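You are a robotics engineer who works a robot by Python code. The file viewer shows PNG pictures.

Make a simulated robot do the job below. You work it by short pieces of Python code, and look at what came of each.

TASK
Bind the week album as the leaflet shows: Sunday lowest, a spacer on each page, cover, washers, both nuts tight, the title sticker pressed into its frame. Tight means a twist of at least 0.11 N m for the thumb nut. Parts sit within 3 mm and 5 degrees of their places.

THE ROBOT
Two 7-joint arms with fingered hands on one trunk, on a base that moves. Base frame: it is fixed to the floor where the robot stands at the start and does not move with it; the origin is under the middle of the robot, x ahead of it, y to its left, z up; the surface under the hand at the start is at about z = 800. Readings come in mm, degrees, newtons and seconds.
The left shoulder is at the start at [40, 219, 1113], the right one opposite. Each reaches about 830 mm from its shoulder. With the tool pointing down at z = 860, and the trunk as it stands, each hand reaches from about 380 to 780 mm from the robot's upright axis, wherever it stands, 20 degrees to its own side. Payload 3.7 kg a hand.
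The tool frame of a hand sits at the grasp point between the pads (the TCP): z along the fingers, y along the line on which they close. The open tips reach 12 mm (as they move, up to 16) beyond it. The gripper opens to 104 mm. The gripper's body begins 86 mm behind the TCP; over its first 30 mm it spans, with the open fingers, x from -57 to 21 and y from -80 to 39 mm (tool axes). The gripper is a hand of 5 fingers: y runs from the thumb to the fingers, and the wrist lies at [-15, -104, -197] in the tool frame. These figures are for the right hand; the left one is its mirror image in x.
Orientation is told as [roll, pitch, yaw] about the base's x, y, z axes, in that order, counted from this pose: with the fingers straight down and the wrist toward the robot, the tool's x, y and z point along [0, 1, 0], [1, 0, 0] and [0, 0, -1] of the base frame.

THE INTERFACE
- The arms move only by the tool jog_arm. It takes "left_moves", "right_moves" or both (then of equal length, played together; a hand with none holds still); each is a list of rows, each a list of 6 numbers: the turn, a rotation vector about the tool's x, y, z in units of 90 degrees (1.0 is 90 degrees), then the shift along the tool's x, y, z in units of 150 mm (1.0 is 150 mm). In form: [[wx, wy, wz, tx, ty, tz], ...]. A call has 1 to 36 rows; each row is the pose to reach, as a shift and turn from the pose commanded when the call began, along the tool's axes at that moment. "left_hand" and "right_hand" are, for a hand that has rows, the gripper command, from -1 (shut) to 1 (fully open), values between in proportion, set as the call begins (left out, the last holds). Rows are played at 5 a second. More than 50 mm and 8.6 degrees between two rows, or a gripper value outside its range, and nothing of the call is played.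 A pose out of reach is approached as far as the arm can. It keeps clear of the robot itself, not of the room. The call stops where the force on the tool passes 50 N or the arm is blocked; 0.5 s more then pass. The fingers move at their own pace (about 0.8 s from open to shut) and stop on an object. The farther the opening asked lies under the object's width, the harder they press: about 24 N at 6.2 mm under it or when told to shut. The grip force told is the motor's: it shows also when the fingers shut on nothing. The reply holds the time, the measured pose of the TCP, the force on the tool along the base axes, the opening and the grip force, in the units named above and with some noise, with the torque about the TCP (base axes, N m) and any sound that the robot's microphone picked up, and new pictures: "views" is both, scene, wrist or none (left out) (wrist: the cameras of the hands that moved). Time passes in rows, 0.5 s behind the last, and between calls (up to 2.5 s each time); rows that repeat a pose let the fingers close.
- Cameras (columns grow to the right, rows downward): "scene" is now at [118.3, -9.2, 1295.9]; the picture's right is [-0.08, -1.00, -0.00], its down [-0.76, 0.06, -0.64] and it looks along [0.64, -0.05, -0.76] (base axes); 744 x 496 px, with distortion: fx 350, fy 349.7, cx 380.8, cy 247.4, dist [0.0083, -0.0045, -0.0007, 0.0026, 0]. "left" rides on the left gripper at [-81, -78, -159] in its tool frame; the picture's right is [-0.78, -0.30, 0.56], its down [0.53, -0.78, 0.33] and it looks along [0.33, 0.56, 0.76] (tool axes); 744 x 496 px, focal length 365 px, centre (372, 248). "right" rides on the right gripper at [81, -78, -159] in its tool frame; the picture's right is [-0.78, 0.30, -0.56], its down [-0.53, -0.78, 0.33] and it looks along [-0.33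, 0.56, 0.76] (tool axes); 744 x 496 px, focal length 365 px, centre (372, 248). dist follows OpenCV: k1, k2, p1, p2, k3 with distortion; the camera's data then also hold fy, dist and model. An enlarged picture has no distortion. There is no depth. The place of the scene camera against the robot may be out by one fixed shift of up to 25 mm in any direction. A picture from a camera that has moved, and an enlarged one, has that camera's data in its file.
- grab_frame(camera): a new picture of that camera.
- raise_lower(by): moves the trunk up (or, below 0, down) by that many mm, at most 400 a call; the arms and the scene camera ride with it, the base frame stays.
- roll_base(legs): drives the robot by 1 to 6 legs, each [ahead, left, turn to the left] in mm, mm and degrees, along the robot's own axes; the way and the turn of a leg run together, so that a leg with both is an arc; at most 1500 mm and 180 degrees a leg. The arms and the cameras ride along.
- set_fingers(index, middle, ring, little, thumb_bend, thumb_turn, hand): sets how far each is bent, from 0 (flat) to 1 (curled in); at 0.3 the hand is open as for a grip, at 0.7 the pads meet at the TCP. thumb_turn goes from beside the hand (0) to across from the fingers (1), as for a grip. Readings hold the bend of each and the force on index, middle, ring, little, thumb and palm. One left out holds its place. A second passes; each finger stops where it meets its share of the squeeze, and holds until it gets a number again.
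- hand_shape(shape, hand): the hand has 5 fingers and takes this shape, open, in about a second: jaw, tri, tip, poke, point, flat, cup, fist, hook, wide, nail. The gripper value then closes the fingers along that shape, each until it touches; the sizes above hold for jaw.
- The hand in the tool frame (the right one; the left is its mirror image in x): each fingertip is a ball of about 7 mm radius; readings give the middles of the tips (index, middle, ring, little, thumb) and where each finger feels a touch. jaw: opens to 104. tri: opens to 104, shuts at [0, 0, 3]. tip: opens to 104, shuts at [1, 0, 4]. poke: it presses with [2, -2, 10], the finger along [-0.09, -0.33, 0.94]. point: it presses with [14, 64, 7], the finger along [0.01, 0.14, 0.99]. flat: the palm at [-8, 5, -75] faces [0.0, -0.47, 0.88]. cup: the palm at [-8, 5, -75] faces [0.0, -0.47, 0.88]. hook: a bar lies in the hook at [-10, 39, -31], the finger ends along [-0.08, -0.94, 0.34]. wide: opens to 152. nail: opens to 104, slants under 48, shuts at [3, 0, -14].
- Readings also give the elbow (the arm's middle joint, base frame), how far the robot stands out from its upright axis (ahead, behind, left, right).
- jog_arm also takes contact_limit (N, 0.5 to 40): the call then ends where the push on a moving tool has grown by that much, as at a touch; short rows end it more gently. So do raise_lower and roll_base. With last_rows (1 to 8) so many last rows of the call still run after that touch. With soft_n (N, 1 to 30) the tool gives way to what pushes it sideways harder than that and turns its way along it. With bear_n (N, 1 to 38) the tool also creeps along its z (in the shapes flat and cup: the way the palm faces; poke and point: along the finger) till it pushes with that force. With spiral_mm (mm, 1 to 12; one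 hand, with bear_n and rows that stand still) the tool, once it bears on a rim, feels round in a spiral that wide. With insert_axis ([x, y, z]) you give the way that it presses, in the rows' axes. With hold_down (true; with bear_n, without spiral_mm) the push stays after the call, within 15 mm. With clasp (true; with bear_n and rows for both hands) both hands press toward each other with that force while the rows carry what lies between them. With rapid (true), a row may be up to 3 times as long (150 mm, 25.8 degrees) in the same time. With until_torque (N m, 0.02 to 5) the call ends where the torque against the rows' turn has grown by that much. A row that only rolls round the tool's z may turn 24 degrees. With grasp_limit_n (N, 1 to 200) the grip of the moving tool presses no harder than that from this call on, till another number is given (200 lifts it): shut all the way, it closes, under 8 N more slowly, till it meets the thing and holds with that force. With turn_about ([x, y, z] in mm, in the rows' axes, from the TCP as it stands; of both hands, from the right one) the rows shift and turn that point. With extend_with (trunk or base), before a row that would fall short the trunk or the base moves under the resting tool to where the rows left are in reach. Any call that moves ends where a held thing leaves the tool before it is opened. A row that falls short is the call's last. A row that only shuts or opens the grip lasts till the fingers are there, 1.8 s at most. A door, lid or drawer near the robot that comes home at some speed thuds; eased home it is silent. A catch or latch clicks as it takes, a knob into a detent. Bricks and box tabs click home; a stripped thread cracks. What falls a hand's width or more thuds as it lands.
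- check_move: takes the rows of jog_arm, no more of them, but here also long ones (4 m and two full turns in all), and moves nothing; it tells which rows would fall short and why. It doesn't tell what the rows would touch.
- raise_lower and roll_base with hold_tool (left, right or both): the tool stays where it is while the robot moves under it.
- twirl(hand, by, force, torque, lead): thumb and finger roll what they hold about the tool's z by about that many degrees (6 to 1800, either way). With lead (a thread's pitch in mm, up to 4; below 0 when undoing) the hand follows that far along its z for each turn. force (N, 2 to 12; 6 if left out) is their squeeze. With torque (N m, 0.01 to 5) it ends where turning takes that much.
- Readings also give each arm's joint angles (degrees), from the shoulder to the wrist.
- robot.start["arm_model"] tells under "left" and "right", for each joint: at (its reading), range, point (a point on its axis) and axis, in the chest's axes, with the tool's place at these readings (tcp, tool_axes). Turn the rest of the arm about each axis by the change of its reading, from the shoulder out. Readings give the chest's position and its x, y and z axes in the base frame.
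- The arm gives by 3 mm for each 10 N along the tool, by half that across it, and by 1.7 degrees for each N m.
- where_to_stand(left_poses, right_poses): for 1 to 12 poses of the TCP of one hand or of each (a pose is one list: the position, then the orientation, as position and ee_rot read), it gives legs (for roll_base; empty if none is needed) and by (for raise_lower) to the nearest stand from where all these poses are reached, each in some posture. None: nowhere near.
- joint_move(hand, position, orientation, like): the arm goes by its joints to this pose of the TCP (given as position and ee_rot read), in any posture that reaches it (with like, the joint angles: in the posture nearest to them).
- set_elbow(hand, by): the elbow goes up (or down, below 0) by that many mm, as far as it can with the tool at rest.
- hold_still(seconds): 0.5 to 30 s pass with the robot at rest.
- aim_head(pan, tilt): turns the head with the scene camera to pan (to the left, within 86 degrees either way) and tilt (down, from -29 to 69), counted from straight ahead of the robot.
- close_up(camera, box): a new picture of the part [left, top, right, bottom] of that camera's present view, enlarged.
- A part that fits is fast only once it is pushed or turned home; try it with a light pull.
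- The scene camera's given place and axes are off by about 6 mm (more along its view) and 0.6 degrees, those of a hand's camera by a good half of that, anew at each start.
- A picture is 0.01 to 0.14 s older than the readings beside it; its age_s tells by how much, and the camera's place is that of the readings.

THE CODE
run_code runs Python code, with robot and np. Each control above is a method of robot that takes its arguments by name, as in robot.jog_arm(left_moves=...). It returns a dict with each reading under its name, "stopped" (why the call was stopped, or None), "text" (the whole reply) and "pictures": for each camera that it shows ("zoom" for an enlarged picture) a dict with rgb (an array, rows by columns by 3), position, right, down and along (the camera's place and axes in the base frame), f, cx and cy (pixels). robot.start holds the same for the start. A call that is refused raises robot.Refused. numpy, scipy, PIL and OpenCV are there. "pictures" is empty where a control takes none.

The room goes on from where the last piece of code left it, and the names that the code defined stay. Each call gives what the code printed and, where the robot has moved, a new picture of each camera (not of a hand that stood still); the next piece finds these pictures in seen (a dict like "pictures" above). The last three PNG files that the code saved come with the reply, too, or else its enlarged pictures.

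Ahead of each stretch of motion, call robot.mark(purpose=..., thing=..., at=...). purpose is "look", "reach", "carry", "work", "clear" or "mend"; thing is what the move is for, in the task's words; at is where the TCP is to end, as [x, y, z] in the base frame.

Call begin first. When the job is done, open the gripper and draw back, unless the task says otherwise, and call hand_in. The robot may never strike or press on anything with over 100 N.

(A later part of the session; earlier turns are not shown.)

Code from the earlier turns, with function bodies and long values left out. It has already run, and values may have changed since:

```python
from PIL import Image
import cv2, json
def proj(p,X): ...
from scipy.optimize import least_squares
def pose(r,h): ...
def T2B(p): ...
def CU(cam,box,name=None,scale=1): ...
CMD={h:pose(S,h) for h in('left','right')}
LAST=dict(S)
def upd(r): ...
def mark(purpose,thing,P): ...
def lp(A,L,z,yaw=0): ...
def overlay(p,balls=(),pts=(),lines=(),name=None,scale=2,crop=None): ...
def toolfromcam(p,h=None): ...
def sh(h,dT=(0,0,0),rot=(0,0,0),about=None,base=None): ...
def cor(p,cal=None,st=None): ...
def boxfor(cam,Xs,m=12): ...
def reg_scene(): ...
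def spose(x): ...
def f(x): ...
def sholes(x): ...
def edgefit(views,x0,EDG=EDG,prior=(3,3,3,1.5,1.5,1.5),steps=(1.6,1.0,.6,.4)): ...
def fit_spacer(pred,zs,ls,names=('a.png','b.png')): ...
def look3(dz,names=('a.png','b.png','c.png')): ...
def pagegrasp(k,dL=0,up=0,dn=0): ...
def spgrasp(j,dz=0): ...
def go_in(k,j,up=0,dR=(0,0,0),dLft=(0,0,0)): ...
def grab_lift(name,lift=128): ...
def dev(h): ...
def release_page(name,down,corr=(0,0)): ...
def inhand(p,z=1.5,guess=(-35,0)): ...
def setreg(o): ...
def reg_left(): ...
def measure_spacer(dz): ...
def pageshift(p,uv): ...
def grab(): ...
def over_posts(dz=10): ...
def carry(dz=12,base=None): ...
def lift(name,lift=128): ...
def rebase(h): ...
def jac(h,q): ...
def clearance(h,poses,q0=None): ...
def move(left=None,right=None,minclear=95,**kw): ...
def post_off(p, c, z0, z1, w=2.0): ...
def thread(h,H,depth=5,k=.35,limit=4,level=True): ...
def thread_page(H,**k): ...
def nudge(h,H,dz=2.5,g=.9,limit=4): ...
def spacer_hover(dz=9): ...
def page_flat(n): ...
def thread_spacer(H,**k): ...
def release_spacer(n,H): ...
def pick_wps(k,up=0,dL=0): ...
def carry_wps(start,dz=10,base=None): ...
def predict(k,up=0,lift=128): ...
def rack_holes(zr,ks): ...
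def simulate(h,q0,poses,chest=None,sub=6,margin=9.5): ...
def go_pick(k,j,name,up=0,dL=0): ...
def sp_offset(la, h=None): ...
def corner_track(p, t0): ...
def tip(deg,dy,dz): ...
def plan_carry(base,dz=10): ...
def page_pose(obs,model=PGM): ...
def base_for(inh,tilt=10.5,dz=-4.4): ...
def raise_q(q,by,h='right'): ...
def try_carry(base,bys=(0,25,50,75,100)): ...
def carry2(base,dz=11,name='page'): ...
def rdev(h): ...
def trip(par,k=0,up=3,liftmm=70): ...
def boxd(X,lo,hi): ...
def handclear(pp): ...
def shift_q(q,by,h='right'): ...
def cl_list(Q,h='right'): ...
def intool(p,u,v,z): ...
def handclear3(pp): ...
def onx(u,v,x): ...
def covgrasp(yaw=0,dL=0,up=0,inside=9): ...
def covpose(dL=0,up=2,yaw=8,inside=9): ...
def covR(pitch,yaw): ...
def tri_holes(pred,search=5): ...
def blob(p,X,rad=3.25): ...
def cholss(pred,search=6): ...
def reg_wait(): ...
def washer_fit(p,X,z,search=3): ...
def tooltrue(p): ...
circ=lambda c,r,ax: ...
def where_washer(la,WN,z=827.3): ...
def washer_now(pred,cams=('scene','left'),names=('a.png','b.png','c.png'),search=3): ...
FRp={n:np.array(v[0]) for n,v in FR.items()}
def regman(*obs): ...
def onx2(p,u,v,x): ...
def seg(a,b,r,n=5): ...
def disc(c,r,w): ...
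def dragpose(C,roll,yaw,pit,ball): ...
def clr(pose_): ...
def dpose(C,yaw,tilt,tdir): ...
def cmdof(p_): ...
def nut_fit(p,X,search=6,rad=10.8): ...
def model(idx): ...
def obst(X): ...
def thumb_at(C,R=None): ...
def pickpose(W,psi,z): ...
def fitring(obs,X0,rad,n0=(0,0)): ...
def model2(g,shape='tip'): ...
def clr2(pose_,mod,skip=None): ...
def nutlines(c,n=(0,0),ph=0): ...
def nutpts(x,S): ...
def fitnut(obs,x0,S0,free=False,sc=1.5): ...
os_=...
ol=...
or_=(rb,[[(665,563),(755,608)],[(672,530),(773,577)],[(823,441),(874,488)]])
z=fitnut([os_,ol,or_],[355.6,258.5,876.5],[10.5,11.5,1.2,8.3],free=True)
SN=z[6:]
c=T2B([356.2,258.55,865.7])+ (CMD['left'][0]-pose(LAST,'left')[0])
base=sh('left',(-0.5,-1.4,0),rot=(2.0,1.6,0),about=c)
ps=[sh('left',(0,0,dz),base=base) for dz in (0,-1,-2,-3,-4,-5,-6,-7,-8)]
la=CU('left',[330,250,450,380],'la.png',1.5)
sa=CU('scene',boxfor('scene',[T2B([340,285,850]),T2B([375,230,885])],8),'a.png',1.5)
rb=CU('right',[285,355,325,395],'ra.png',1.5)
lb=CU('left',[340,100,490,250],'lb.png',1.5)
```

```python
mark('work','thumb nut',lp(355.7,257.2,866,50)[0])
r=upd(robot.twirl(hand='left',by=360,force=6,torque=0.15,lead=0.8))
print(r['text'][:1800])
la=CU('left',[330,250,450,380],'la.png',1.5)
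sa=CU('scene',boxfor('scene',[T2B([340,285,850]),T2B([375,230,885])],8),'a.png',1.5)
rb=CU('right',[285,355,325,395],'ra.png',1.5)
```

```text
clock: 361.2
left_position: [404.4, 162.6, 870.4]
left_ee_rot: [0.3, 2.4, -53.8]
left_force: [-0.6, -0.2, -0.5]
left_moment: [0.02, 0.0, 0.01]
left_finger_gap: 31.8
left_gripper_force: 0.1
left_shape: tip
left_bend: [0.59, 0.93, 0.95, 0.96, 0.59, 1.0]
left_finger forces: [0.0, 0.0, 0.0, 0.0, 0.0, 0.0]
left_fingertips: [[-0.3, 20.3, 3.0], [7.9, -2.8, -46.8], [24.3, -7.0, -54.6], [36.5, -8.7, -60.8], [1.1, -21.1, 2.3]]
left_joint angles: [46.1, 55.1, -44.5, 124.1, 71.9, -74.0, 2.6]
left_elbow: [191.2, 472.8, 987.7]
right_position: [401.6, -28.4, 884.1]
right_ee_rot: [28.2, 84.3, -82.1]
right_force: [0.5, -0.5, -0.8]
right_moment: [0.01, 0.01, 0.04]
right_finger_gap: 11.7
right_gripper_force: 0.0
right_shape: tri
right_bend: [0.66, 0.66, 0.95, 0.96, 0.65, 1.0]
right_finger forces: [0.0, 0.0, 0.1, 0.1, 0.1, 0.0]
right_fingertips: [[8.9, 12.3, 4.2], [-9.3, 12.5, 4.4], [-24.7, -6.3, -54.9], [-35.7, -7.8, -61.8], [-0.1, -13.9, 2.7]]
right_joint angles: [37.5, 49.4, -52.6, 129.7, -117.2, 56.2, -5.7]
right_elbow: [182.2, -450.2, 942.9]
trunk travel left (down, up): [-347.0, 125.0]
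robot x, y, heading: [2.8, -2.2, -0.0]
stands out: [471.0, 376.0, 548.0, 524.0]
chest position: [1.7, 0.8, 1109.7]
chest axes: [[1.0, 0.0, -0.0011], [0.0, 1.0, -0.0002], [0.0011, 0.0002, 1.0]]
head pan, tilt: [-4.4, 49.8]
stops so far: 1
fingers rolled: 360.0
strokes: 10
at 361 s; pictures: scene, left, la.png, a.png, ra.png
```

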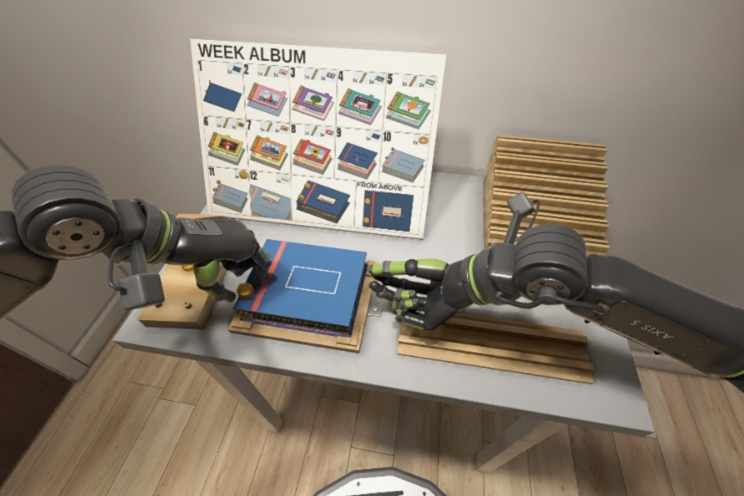

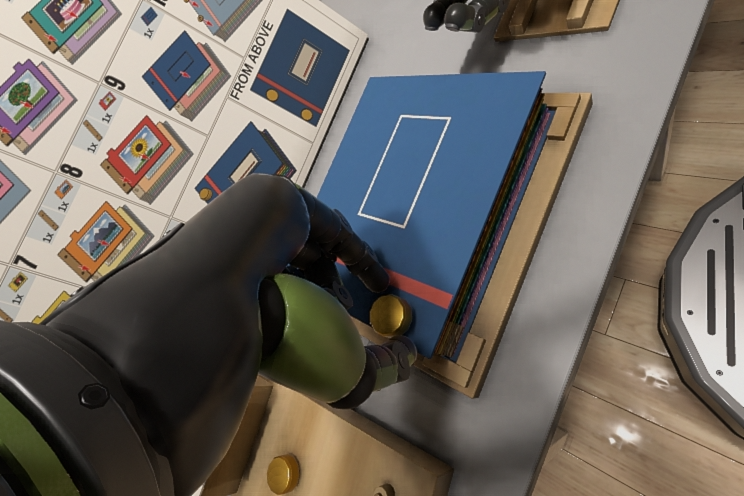

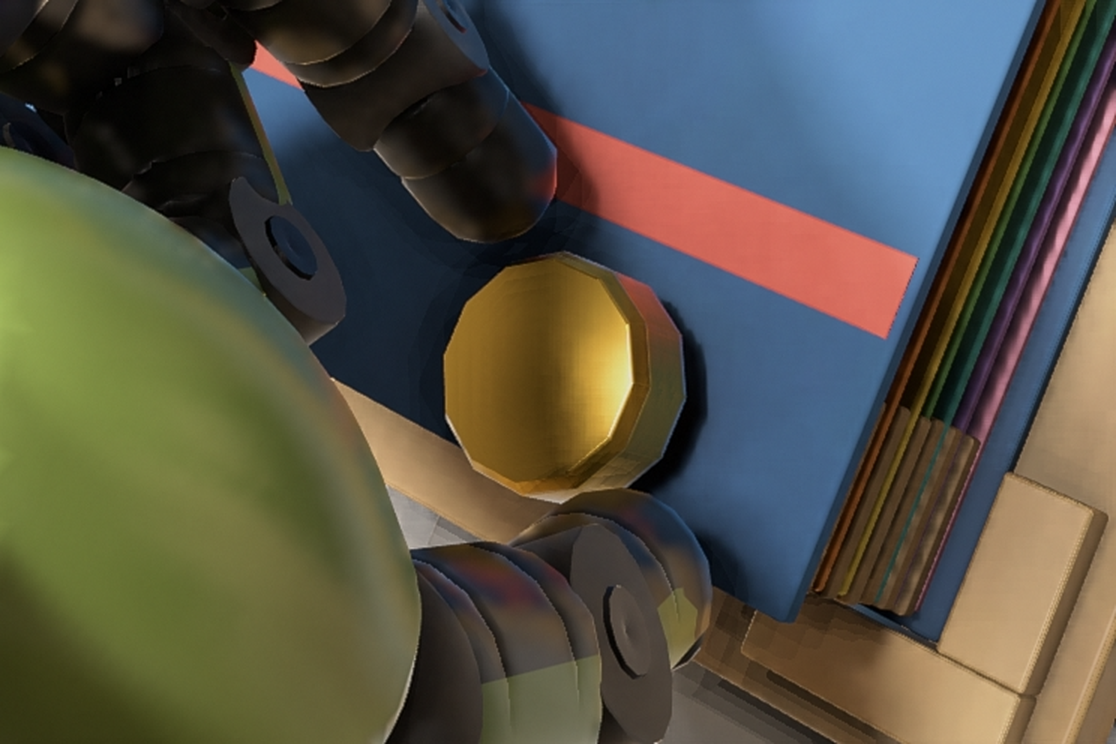

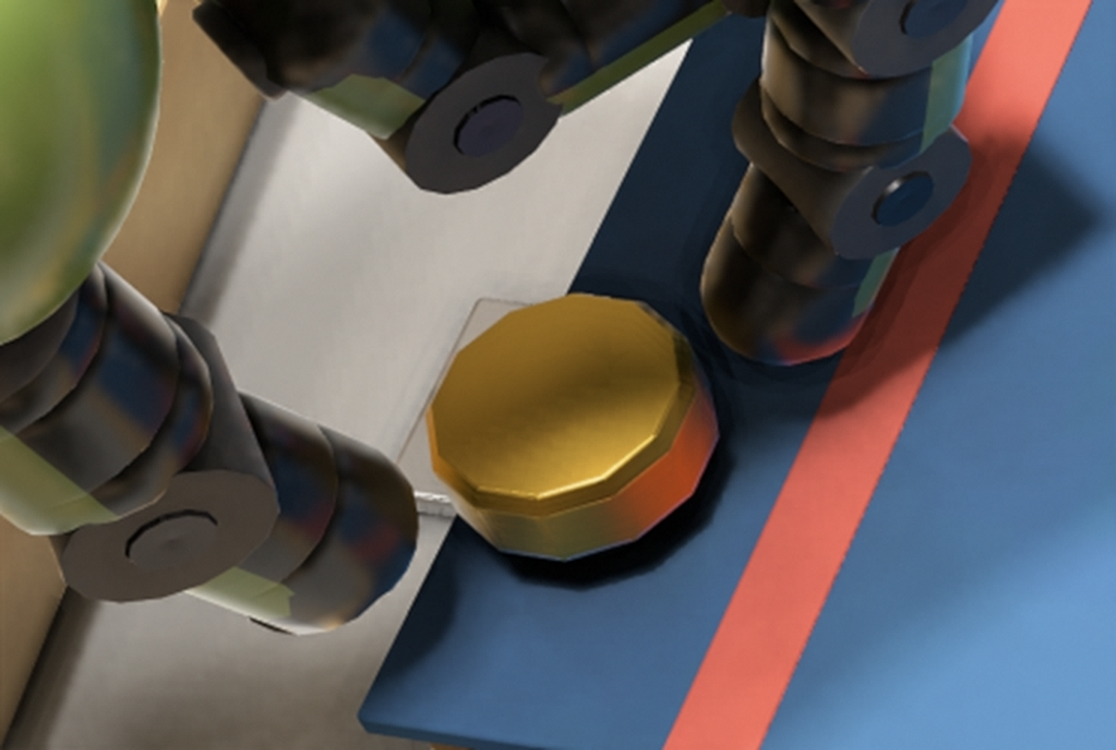

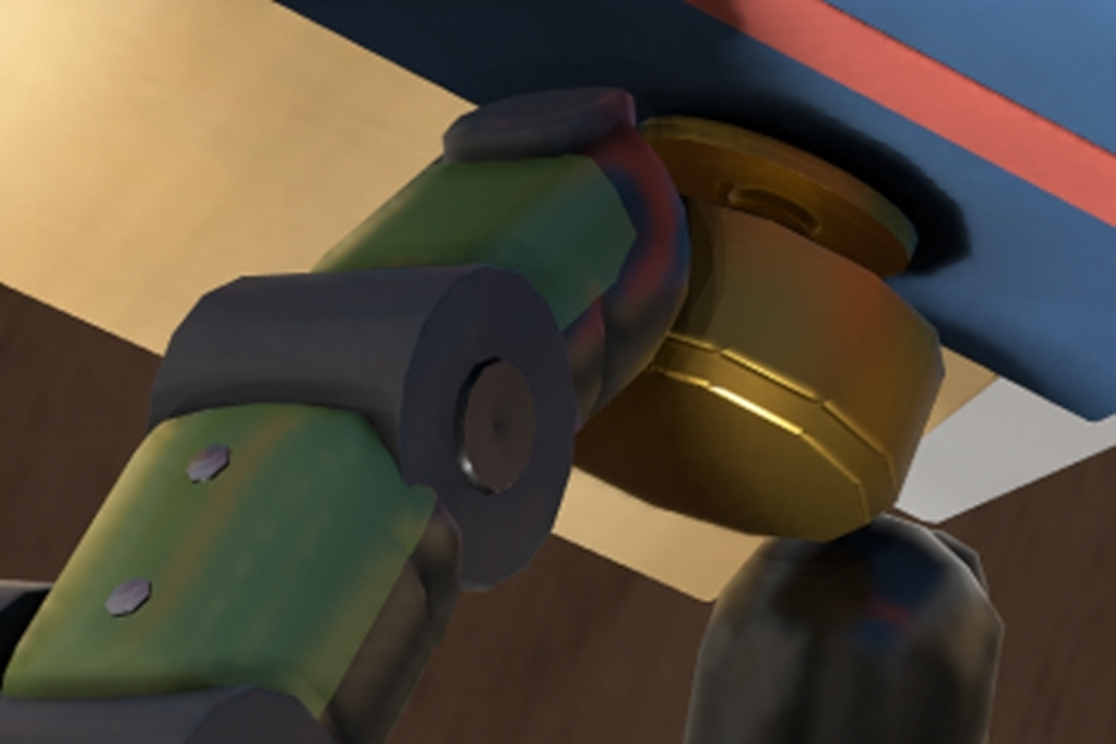

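```python
p=reg_scene()
def autoframe(cam,m=14):
    # register a hand camera on the white frame's outer corners, found as line crossings
    names=['fTL','fTR','fBR','fBL'];X=[T2B(FRp[n]) for n in names]
    p_=CU(cam,boxfor(cam,X,m));q=cor(p_);g=p_['rgb'].astype(np.float32).min(2);g=cv2.GaussianBlur(g,(0,0),.8)
    U=proj(q,np.array(X));ctr=U.mean(0);Ls=[]
    for i in range(4):
        a,b=U[i],U[(i+1)%4];t=(b-a)/np.linalg.norm(b-a);n=np.array([t[1],-t[0]]);n*=np.sign(n@((a+b)/2-ctr));pts=[]
        for f in np.linspace(.15,.85,25):
            s=np.arange(-22,22,.25);P=(a+(b-a)*f+s[:,None]*n-.5).astype(np.float32)
            v=cv2.remap(g,P[None,:,0],P[None,:,1],cv2.INTER_LINEAR)[0];k=v.argmax()
            if v[k]-np.median(v)<35: continue
            half=(v[k]+np.median(v[k:]))/2;j=k+np.argmax(v[k:]<half);pts.append(a+(b-a)*f+s[j]*n)
        pts=np.array(pts,np.float32);vx,vy,x0,y0=cv2.fitLine(pts,cv2.DIST_HUBER,.5,.01,.01).ravel();Ls.append(np.cross([x0,y0,1],[x0+vx,y0+vy,1]))
    C=[np.cross(Ls[i-1],Ls[i]) for i in range(4)];C=[c[:2]/c[2] for c in C]
    regman(*[(p_,n,*c) for n,c in zip(names,C)]);return p_,C
autoframe('left')
os_=(sa,[[(679,385),(655,437),(603,480),(540,499),(476,492),(439,463)],[(665,447),(611,496),(539,515),(474,508)],[(718,428),(697,488),(637,540),(565,560),(500,550)]])
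ol=(la,[[(444,357),(467,301),(510,266),(604,277),(628,322),(632,385),(612,440),(570,474),(476,463),(449,418)],[(614,273),(645,323),(650,388),(628,447)],[(655,289),(681,335),(686,397),(664,455)]])
z=fitnut([os_,ol],[355.6,257.5,869],SN)
Pt,Rt=toolfromcam(la);print('tool',Rt.T@(T2B(z[:3])-Pt))
overlay(rb,lines=[list(g)+[g[0]] for g in nutpts(z[:6],SN)]+[[T2B([355.7,257.15,854]),T2B([355.7,257.15,880])]],name='ra.png',scale=1.5)
```

```text
scene reg [ 0.01  0.06  0.   -0.01  0.   -0.  ] {'c1': 1.1, 'c2': 0.1, 'c3': 0.1, 'jNL': 0.1}
left reg [ 0.22  0.07  0.09  0.01 -0.02 -0.21] [0.5 0.5 0.3 0.3]
nut [354.49 256.42 870.03   0.01   0.02  15.31] tilt deg [0.8 1.3] rms 0.27 max 1.01
tool [0.65 0.49 0.18]
at 361 s; pictures: ra.png
```

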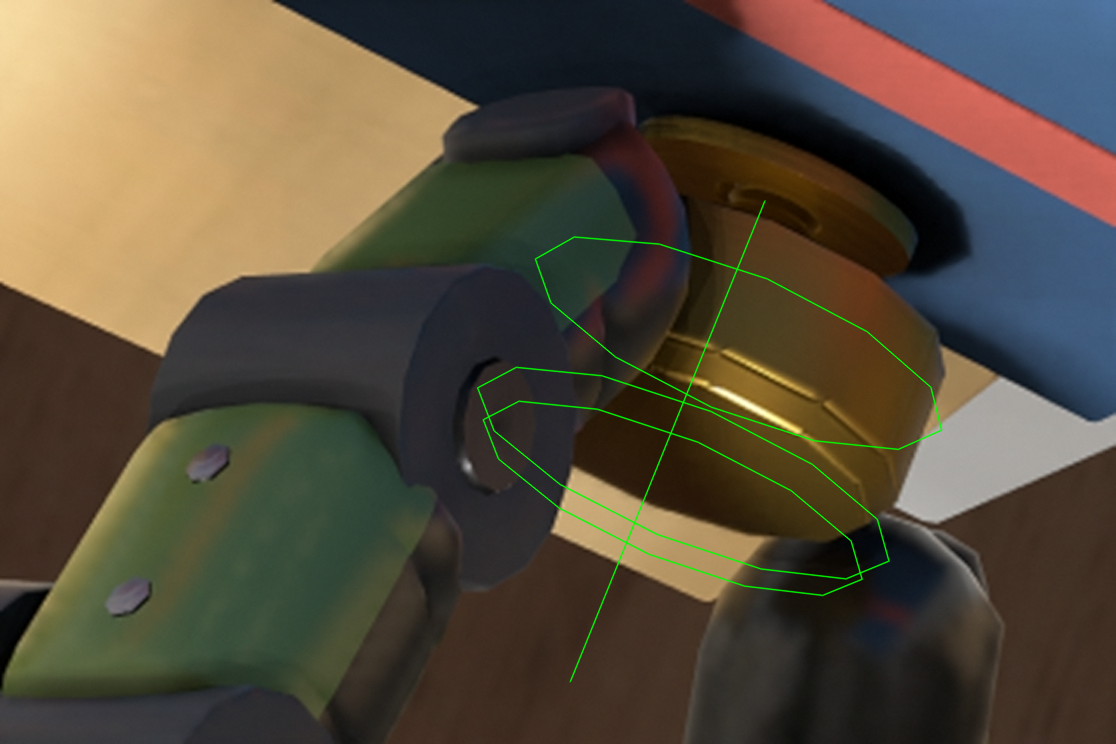

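```python
pr,C=autoframe('right');print(np.round(C))
or_=(rb,[[(712,387),(802,433),(862,487)],[(722,351),(824,401),(888,461)],[(777,224),(877,277),(935,330)]])
z=fitnut([os_,ol,or_],[355.6,257.5,869],SN)
for p_,nm in((sa,'a.png'),(rb,'ra.png'),(la,'la.png')):
    overlay(p_,lines=[list(g)+[g[0]] for g in nutpts(z[:6],SN)]+[[T2B([355.7,257.15,854]),T2B([355.7,257.15,880])]],name=nm,scale=1.5)
```

```text
right reg [-0.87  1.25 -2.34  0.26  0.02 -0.19] [1.6 1.9 2.1 1.9]
[[136. 283.]
 [342.  80.]
 [628. 244.]
 [383. 416.]]
nut [355.35 256.68 868.48   0.02  -0.02  15.67] tilt deg [ 1.2 -1.1] rms 0.4 max 1.32
at 361 s; pictures: a.png, ra.png, la.png
```

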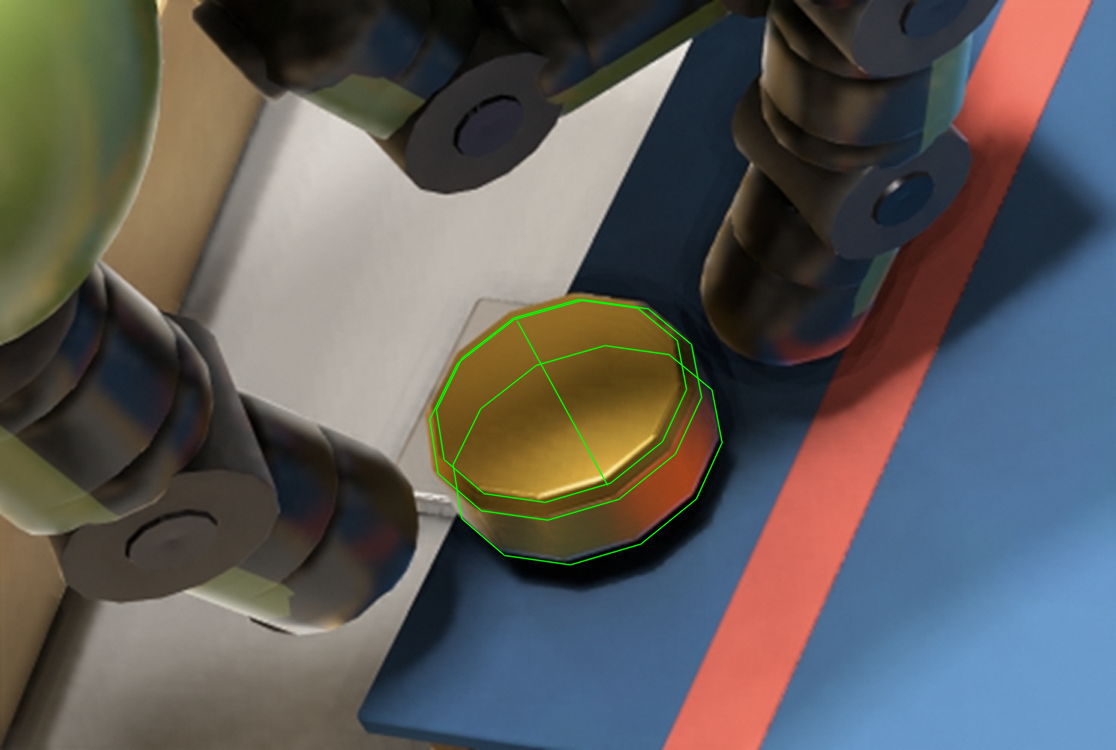

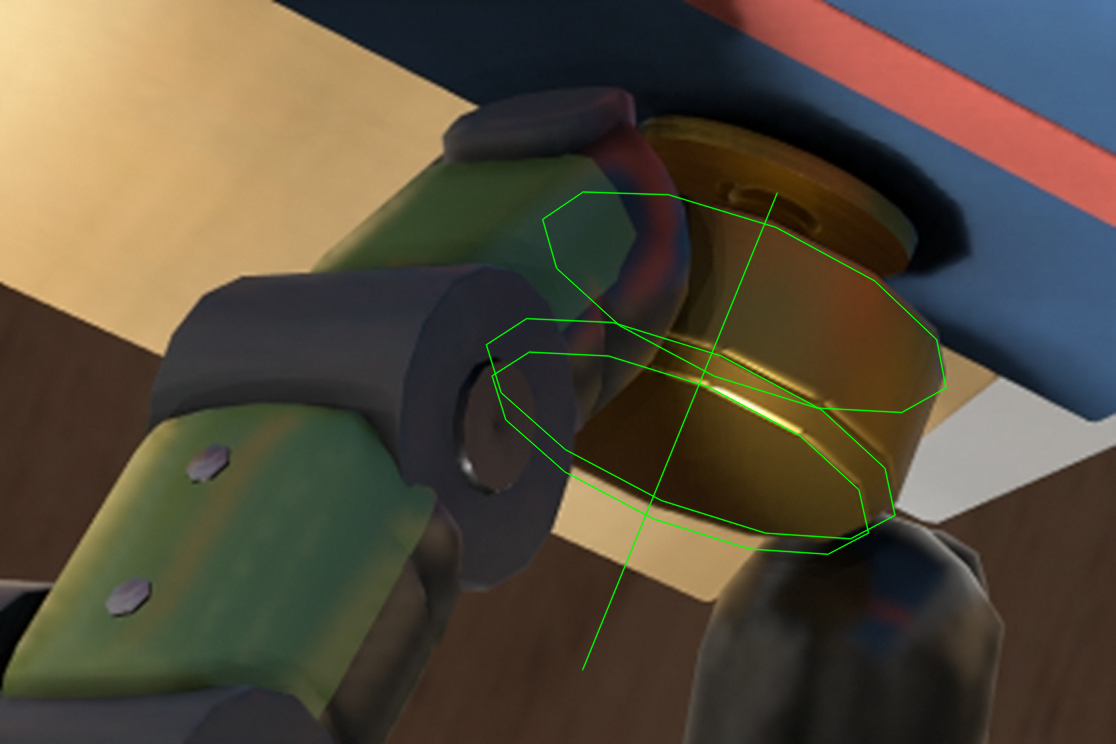

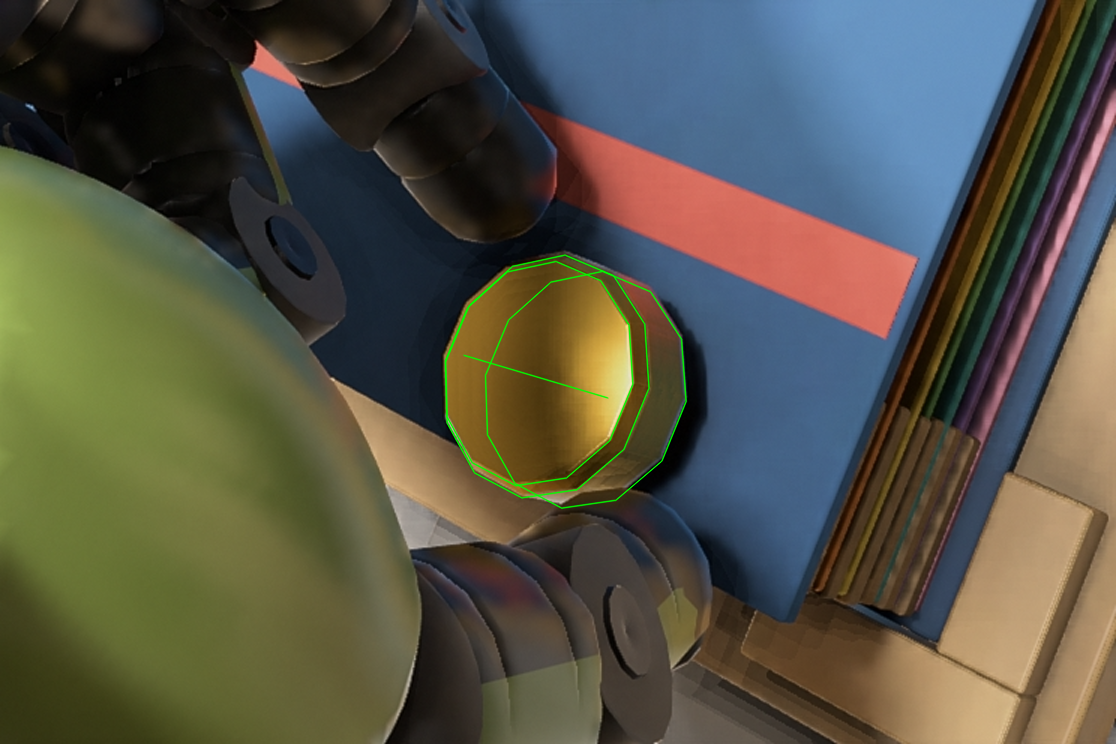

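```python
rebase('left')
r=move(left=[sh('left',(0.3,0,-1.2),rot=(-1.5,-1.2,0))],raw=True)
r=upd(robot.twirl(hand='left',by=1080,force=6,torque=0.15,lead=0.9))
def tw(r): 
    for l in r['text'].split('\n'):
        if not l.startswith(('right','trunk','robot x','stands','chest','head','left_joint','left_elbow','left_bend')): print(l)
tw(r)
la=CU('left',[330,250,450,380],'la.png',1.5)
sa=CU('scene',boxfor('scene',[T2B([340,285,850]),T2B([375,230,885])],8),'a.png',1.5)
rb=CU('right',[285,355,325,395],'ra.png',1.5)
```

```text
t 361.8 stopped None chest [1.5, 1.0, 1109.7]
left T [354.56 253.9  870.5 ] err [ 6.38  1.8  -0.9 ] [-0.23 -0.43 -0.93] F [0.56 0.65 1.1 ] M [0.01 0.   0.  ] gap 28.0 gf 0.1 [0.0, 0.0, 0.0, 0.1, 0.0, 0.0]
   q [44.6, 56.2, -43.6, 124.4, 72.2, -71.6, 1.9] elb [ 64. 503. 986.] tips [[-0.3, 21.5, 4.0], [9.1, -5.1, -46.8], [24.3, -7.0, -54.6], [36.5, -8.7, -60.8], [0.3, -21.8, 3.1]]
clock: 419.5
left_position: [404.5, 163.4, 867.3]
left_ee_rot: [0.0, 0.8, -53.9]
left_force: [-0.7, -0.6, -0.5]
left_mean force: [0.64, -1.22, 1.1]
left_moment: [0.01, 0.01, -0.02]
left_finger_gap: 27.3
left_gripper_force: 0.2
left_shape: tip
left_finger forces: [0.0, 0.0, 0.1, 0.0, 0.1, 0.0]
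left_fingertips: [[0.6, 19.1, 4.3], [8.6, -2.9, -47.8], [25.4, -5.9, -57.1], [37.2, -7.9, -62.6], [-0.8, -20.4, 2.5]]
stops so far: 1
fingers rolled: 1080.0
strokes: 28
at 420 s; pictures: scene, left, la.png, a.png, ra.png
```

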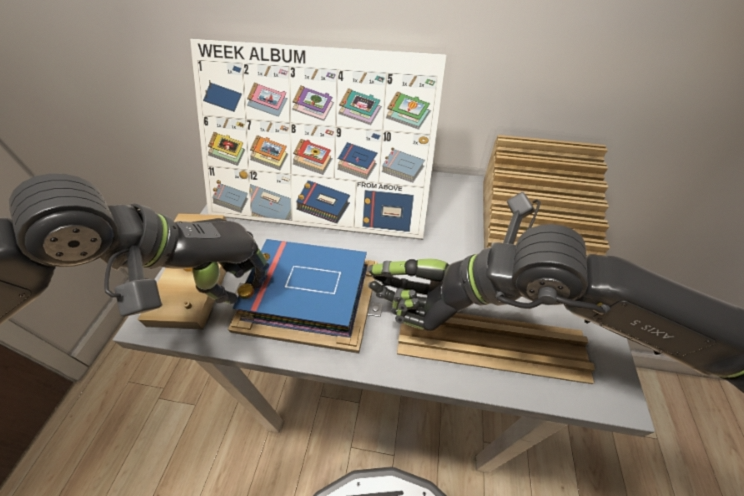

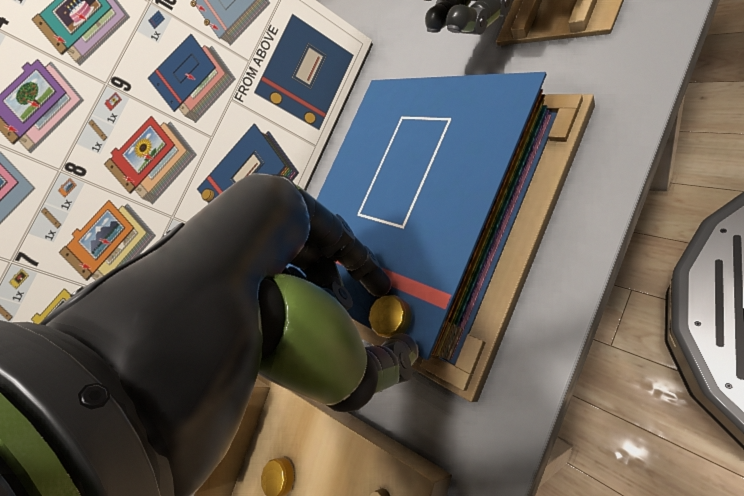

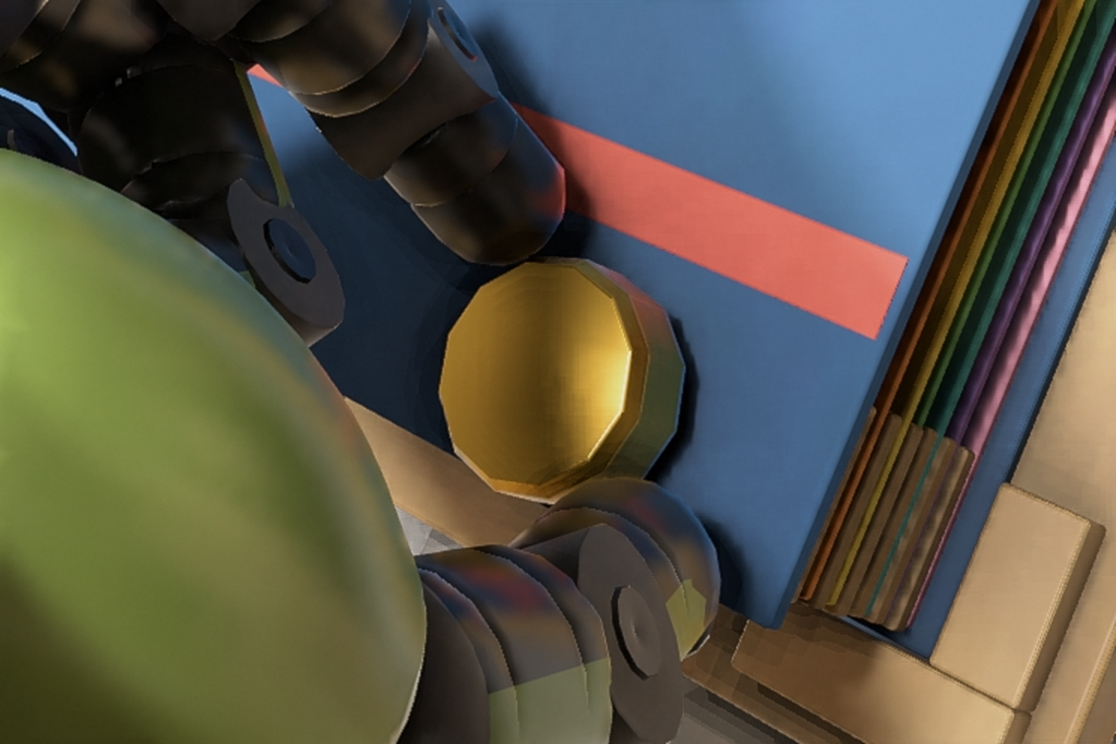

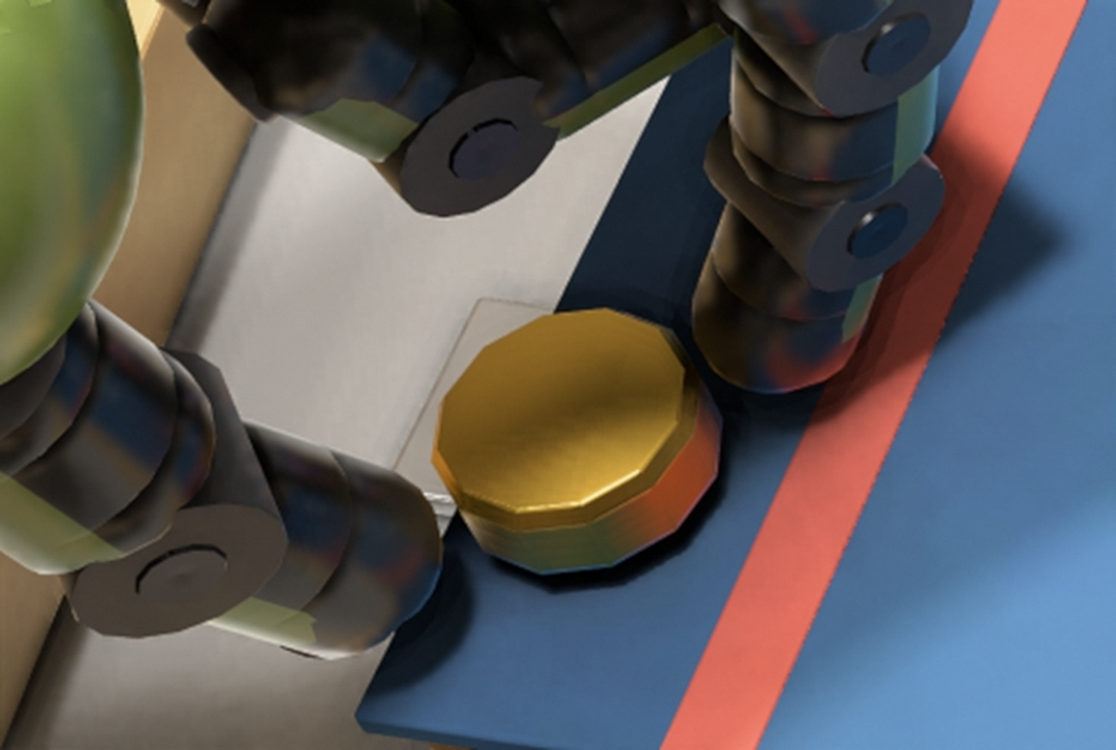

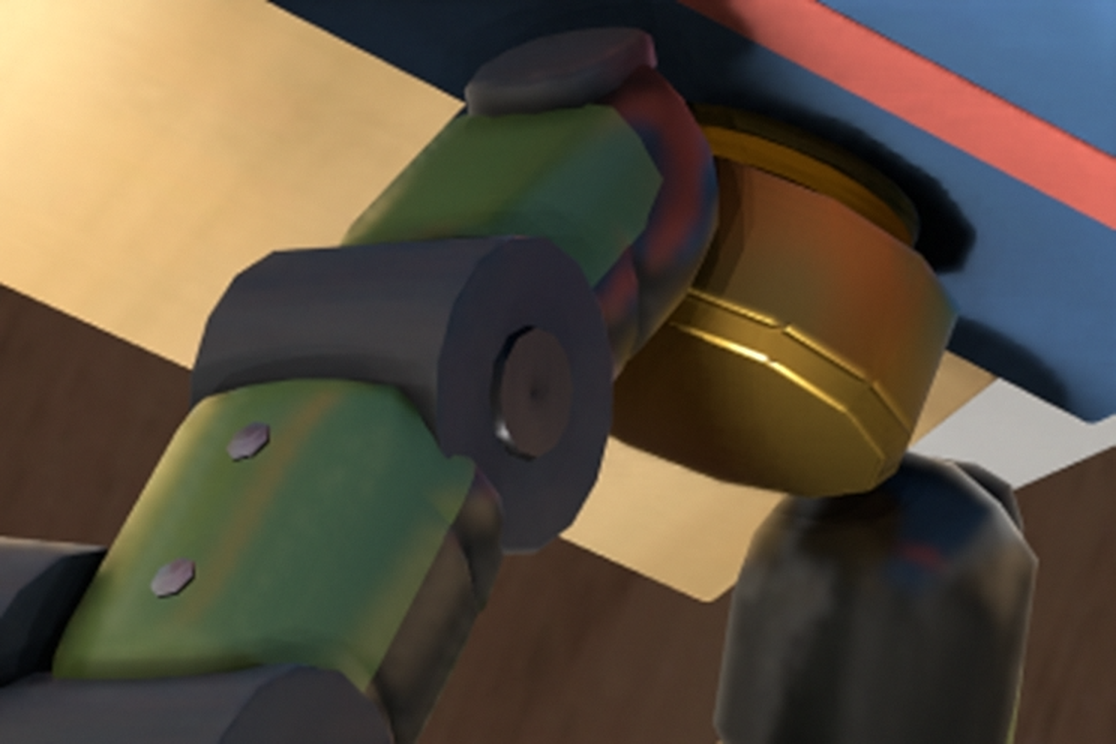

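```python
r=upd(robot.twirl(hand='left',by=1080,force=6,torque=0.15,lead=1.2))
tw(r)
la=CU('left',[330,250,450,380],'la.png',1.5)
sa=CU('scene',boxfor('scene',[T2B([340,285,850]),T2B([375,230,885])],8),'a.png',1.5)
rb=CU('right',[285,355,325,395],'ra.png',1.5)
```

```text
clock: 500.2
left_position: [405.0, 185.0, 877.6]
left_ee_rot: [-1.0, -0.3, 112.5]
left_force: [8.2, -0.4, 7.5]
left_mean force: [6.25, 0.06, 3.23]
left_moment: [-0.17, -0.16, 0.23]
left_finger_gap: 31.9
left_gripper_force: 0.1
left_shape: tip
left_finger forces: [0.0, 0.1, 0.0, 0.0, 10.0, 0.0]
left_fingertips: [[0.1, 23.0, 4.5], [8.3, -4.5, -46.6], [25.5, -7.1, -55.7], [35.9, -8.3, -60.6], [-0.2, -23.9, 3.2]]
left_touch: [-, -, -, -, [5.0, -23.9, 10.4]]
stops so far: 1
fingers rolled: 855.0
strokes: 24
stopped: it turns too hard, or the strokes slip, at about 0.10 N m
at 501 s; pictures: scene, left, la.png, a.png, ra.png
```

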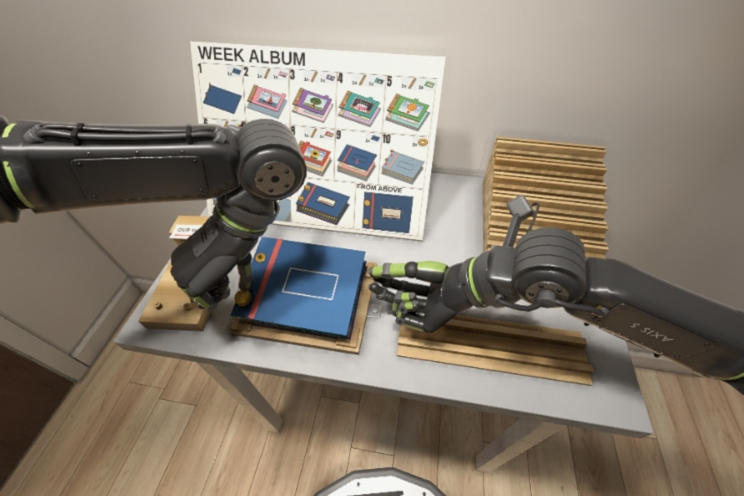

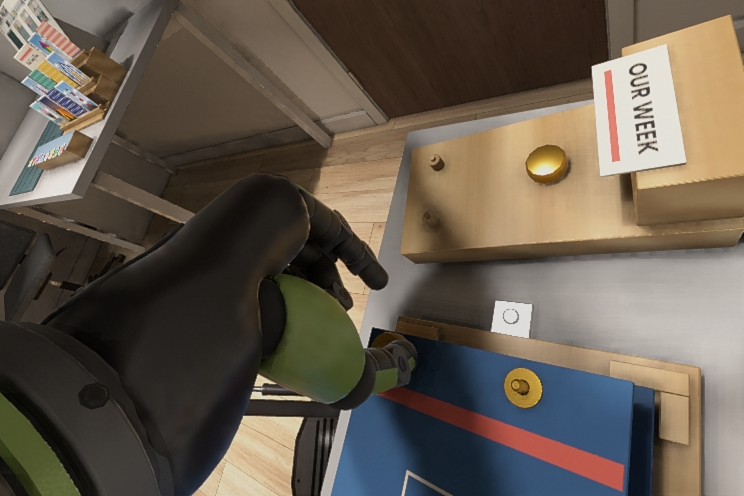

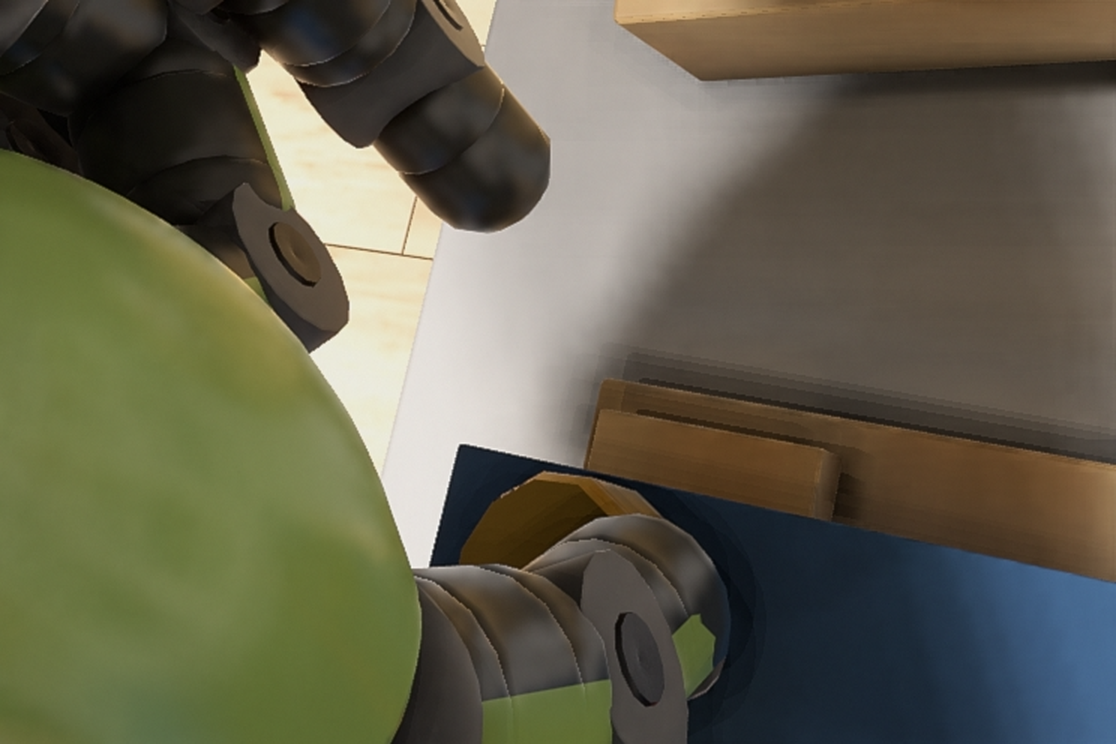

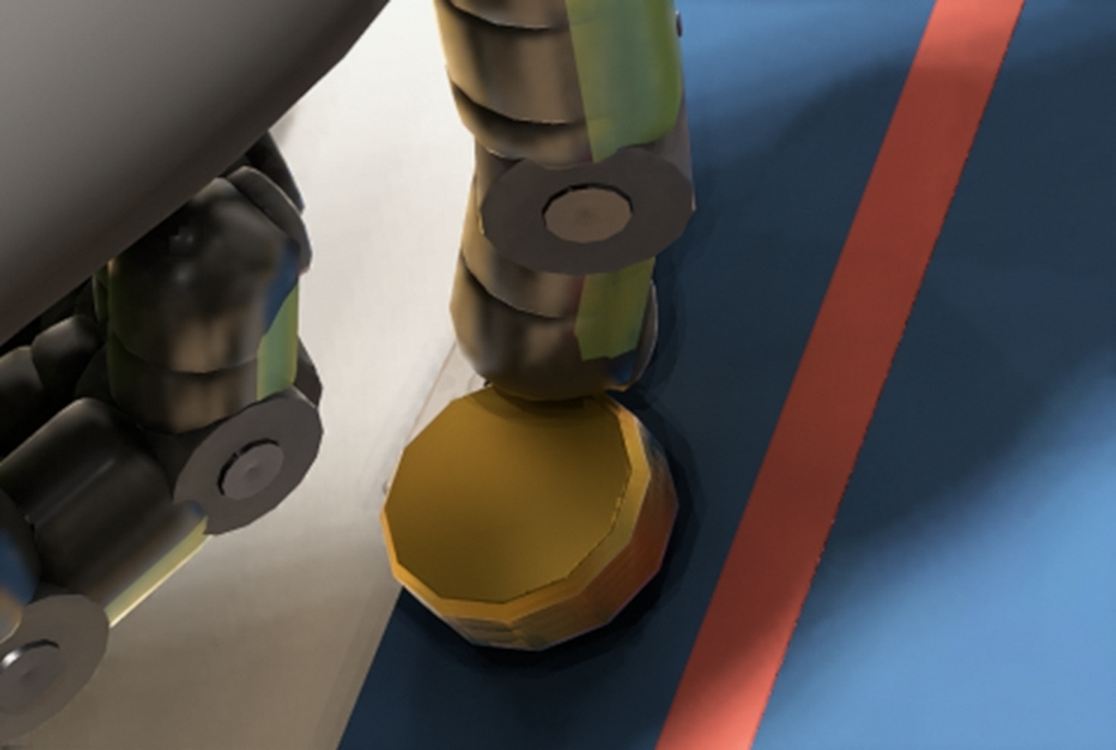

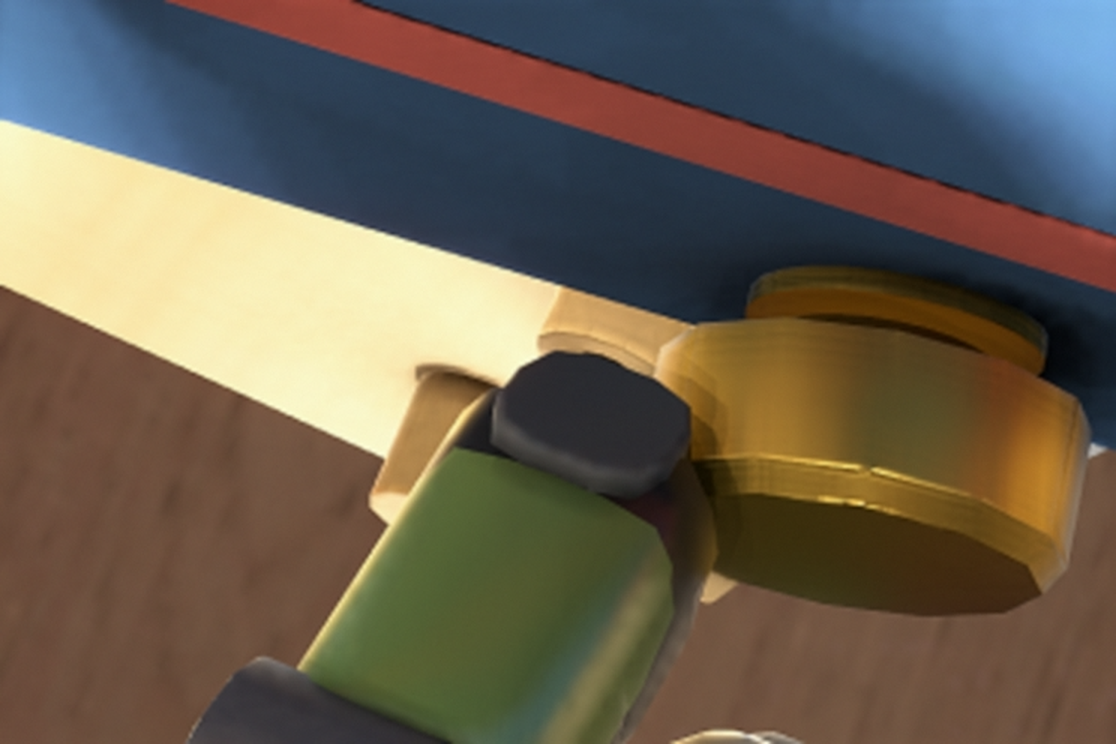

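```python
print(LAST['text'])
p=reg_scene()
s1=CU('scene',[215,215,395,360],'s1.png',1.6)
r=upd(robot.grab_frame(camera='right'));Image.fromarray(r['pictures']['right']['rgb']).resize((1488,992),Image.LANCZOS).save('r.png')
r=upd(robot.grab_frame(camera='left'));Image.fromarray(r['pictures']['left']['rgb']).resize((1488,992),Image.LANCZOS).save('l.png')
```

```text
clock: 500.2
left_position: [405.0, 185.0, 877.6]
left_ee_rot: [-1.0, -0.3, 112.5]
left_force: [8.2, -0.4, 7.5]
left_mean force: [6.25, 0.06, 3.23]
left_moment: [-0.17, -0.16, 0.23]
left_finger_gap: 31.9
left_gripper_force: 0.1
left_shape: tip
left_bend: [0.57, 0.93, 0.95, 0.96, 0.58, 1.0]
left_finger forces: [0.0, 0.1, 0.0, 0.0, 10.0, 0.0]
left_fingertips: [[0.1, 23.0, 4.5], [8.3, -4.5, -46.6], [25.5, -7.1, -55.7], [35.9, -8.3, -60.6], [-0.2, -23.9, 3.2]]
left_touch: [-, -, -, -, [5.0, -23.9, 10.4]]
left_joint angles: [95.4, 28.1, -103.8, 103.4, 95.7, -115.0, -172.2]
left_elbow: [328.5, 349.0, 1134.9]
right_position: [402.0, -28.2, 884.3]
right_ee_rot: [28.1, 84.3, -82.2]
right_force: [0.6, -0.4, 0.4]
right_mean force: [0.14, 0.05, 0.18]
right_moment: [0.01, -0.02, -0.01]
right_finger_gap: 11.7
right_gripper_force: 0.0
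right_shape: tri
right_bend: [0.66, 0.66, 0.95, 0.96, 0.65, 1.0]
right_finger forces: [0.0, 0.0, 0.0, 0.0, 0.1, 0.0]
right_fingertips: [[8.9, 12.3, 4.2], [-9.3, 12.5, 4.4], [-24.7, -6.3, -54.9], [-35.7, -7.8, -61.8], [-0.1, -13.9, 2.7]]
right_joint angles: [36.9, 49.5, -52.8, 129.7, -117.8, 55.7, -5.9]
right_elbow: [181.8, -450.6, 949.2]
trunk travel left (down, up): [-351.0, 121.0]
robot x, y, heading: [2.8, -2.2, -0.0]
stands out: [476.0, 373.0, 417.0, 525.0]
chest position: [2.8, -0.9, 1112.0]
chest axes: [[1.0, -0.0001, -0.0025], [0.0001, 1.0, 0.0006], [0.0025, -0.0006, 1.0]]
head pan, tilt: [-4.4, 49.8]
stops so far: 1
fingers rolled: 855.0
strokes: 24
stopped: it turns too hard, or the strokes slip, at about 0.10 N m
scene reg [ 0.04  0.04  0.   -0.    0.   -0.  ] {'c2': 0.0}
at 501 s; pictures: s1.png, r.png, l.png
```

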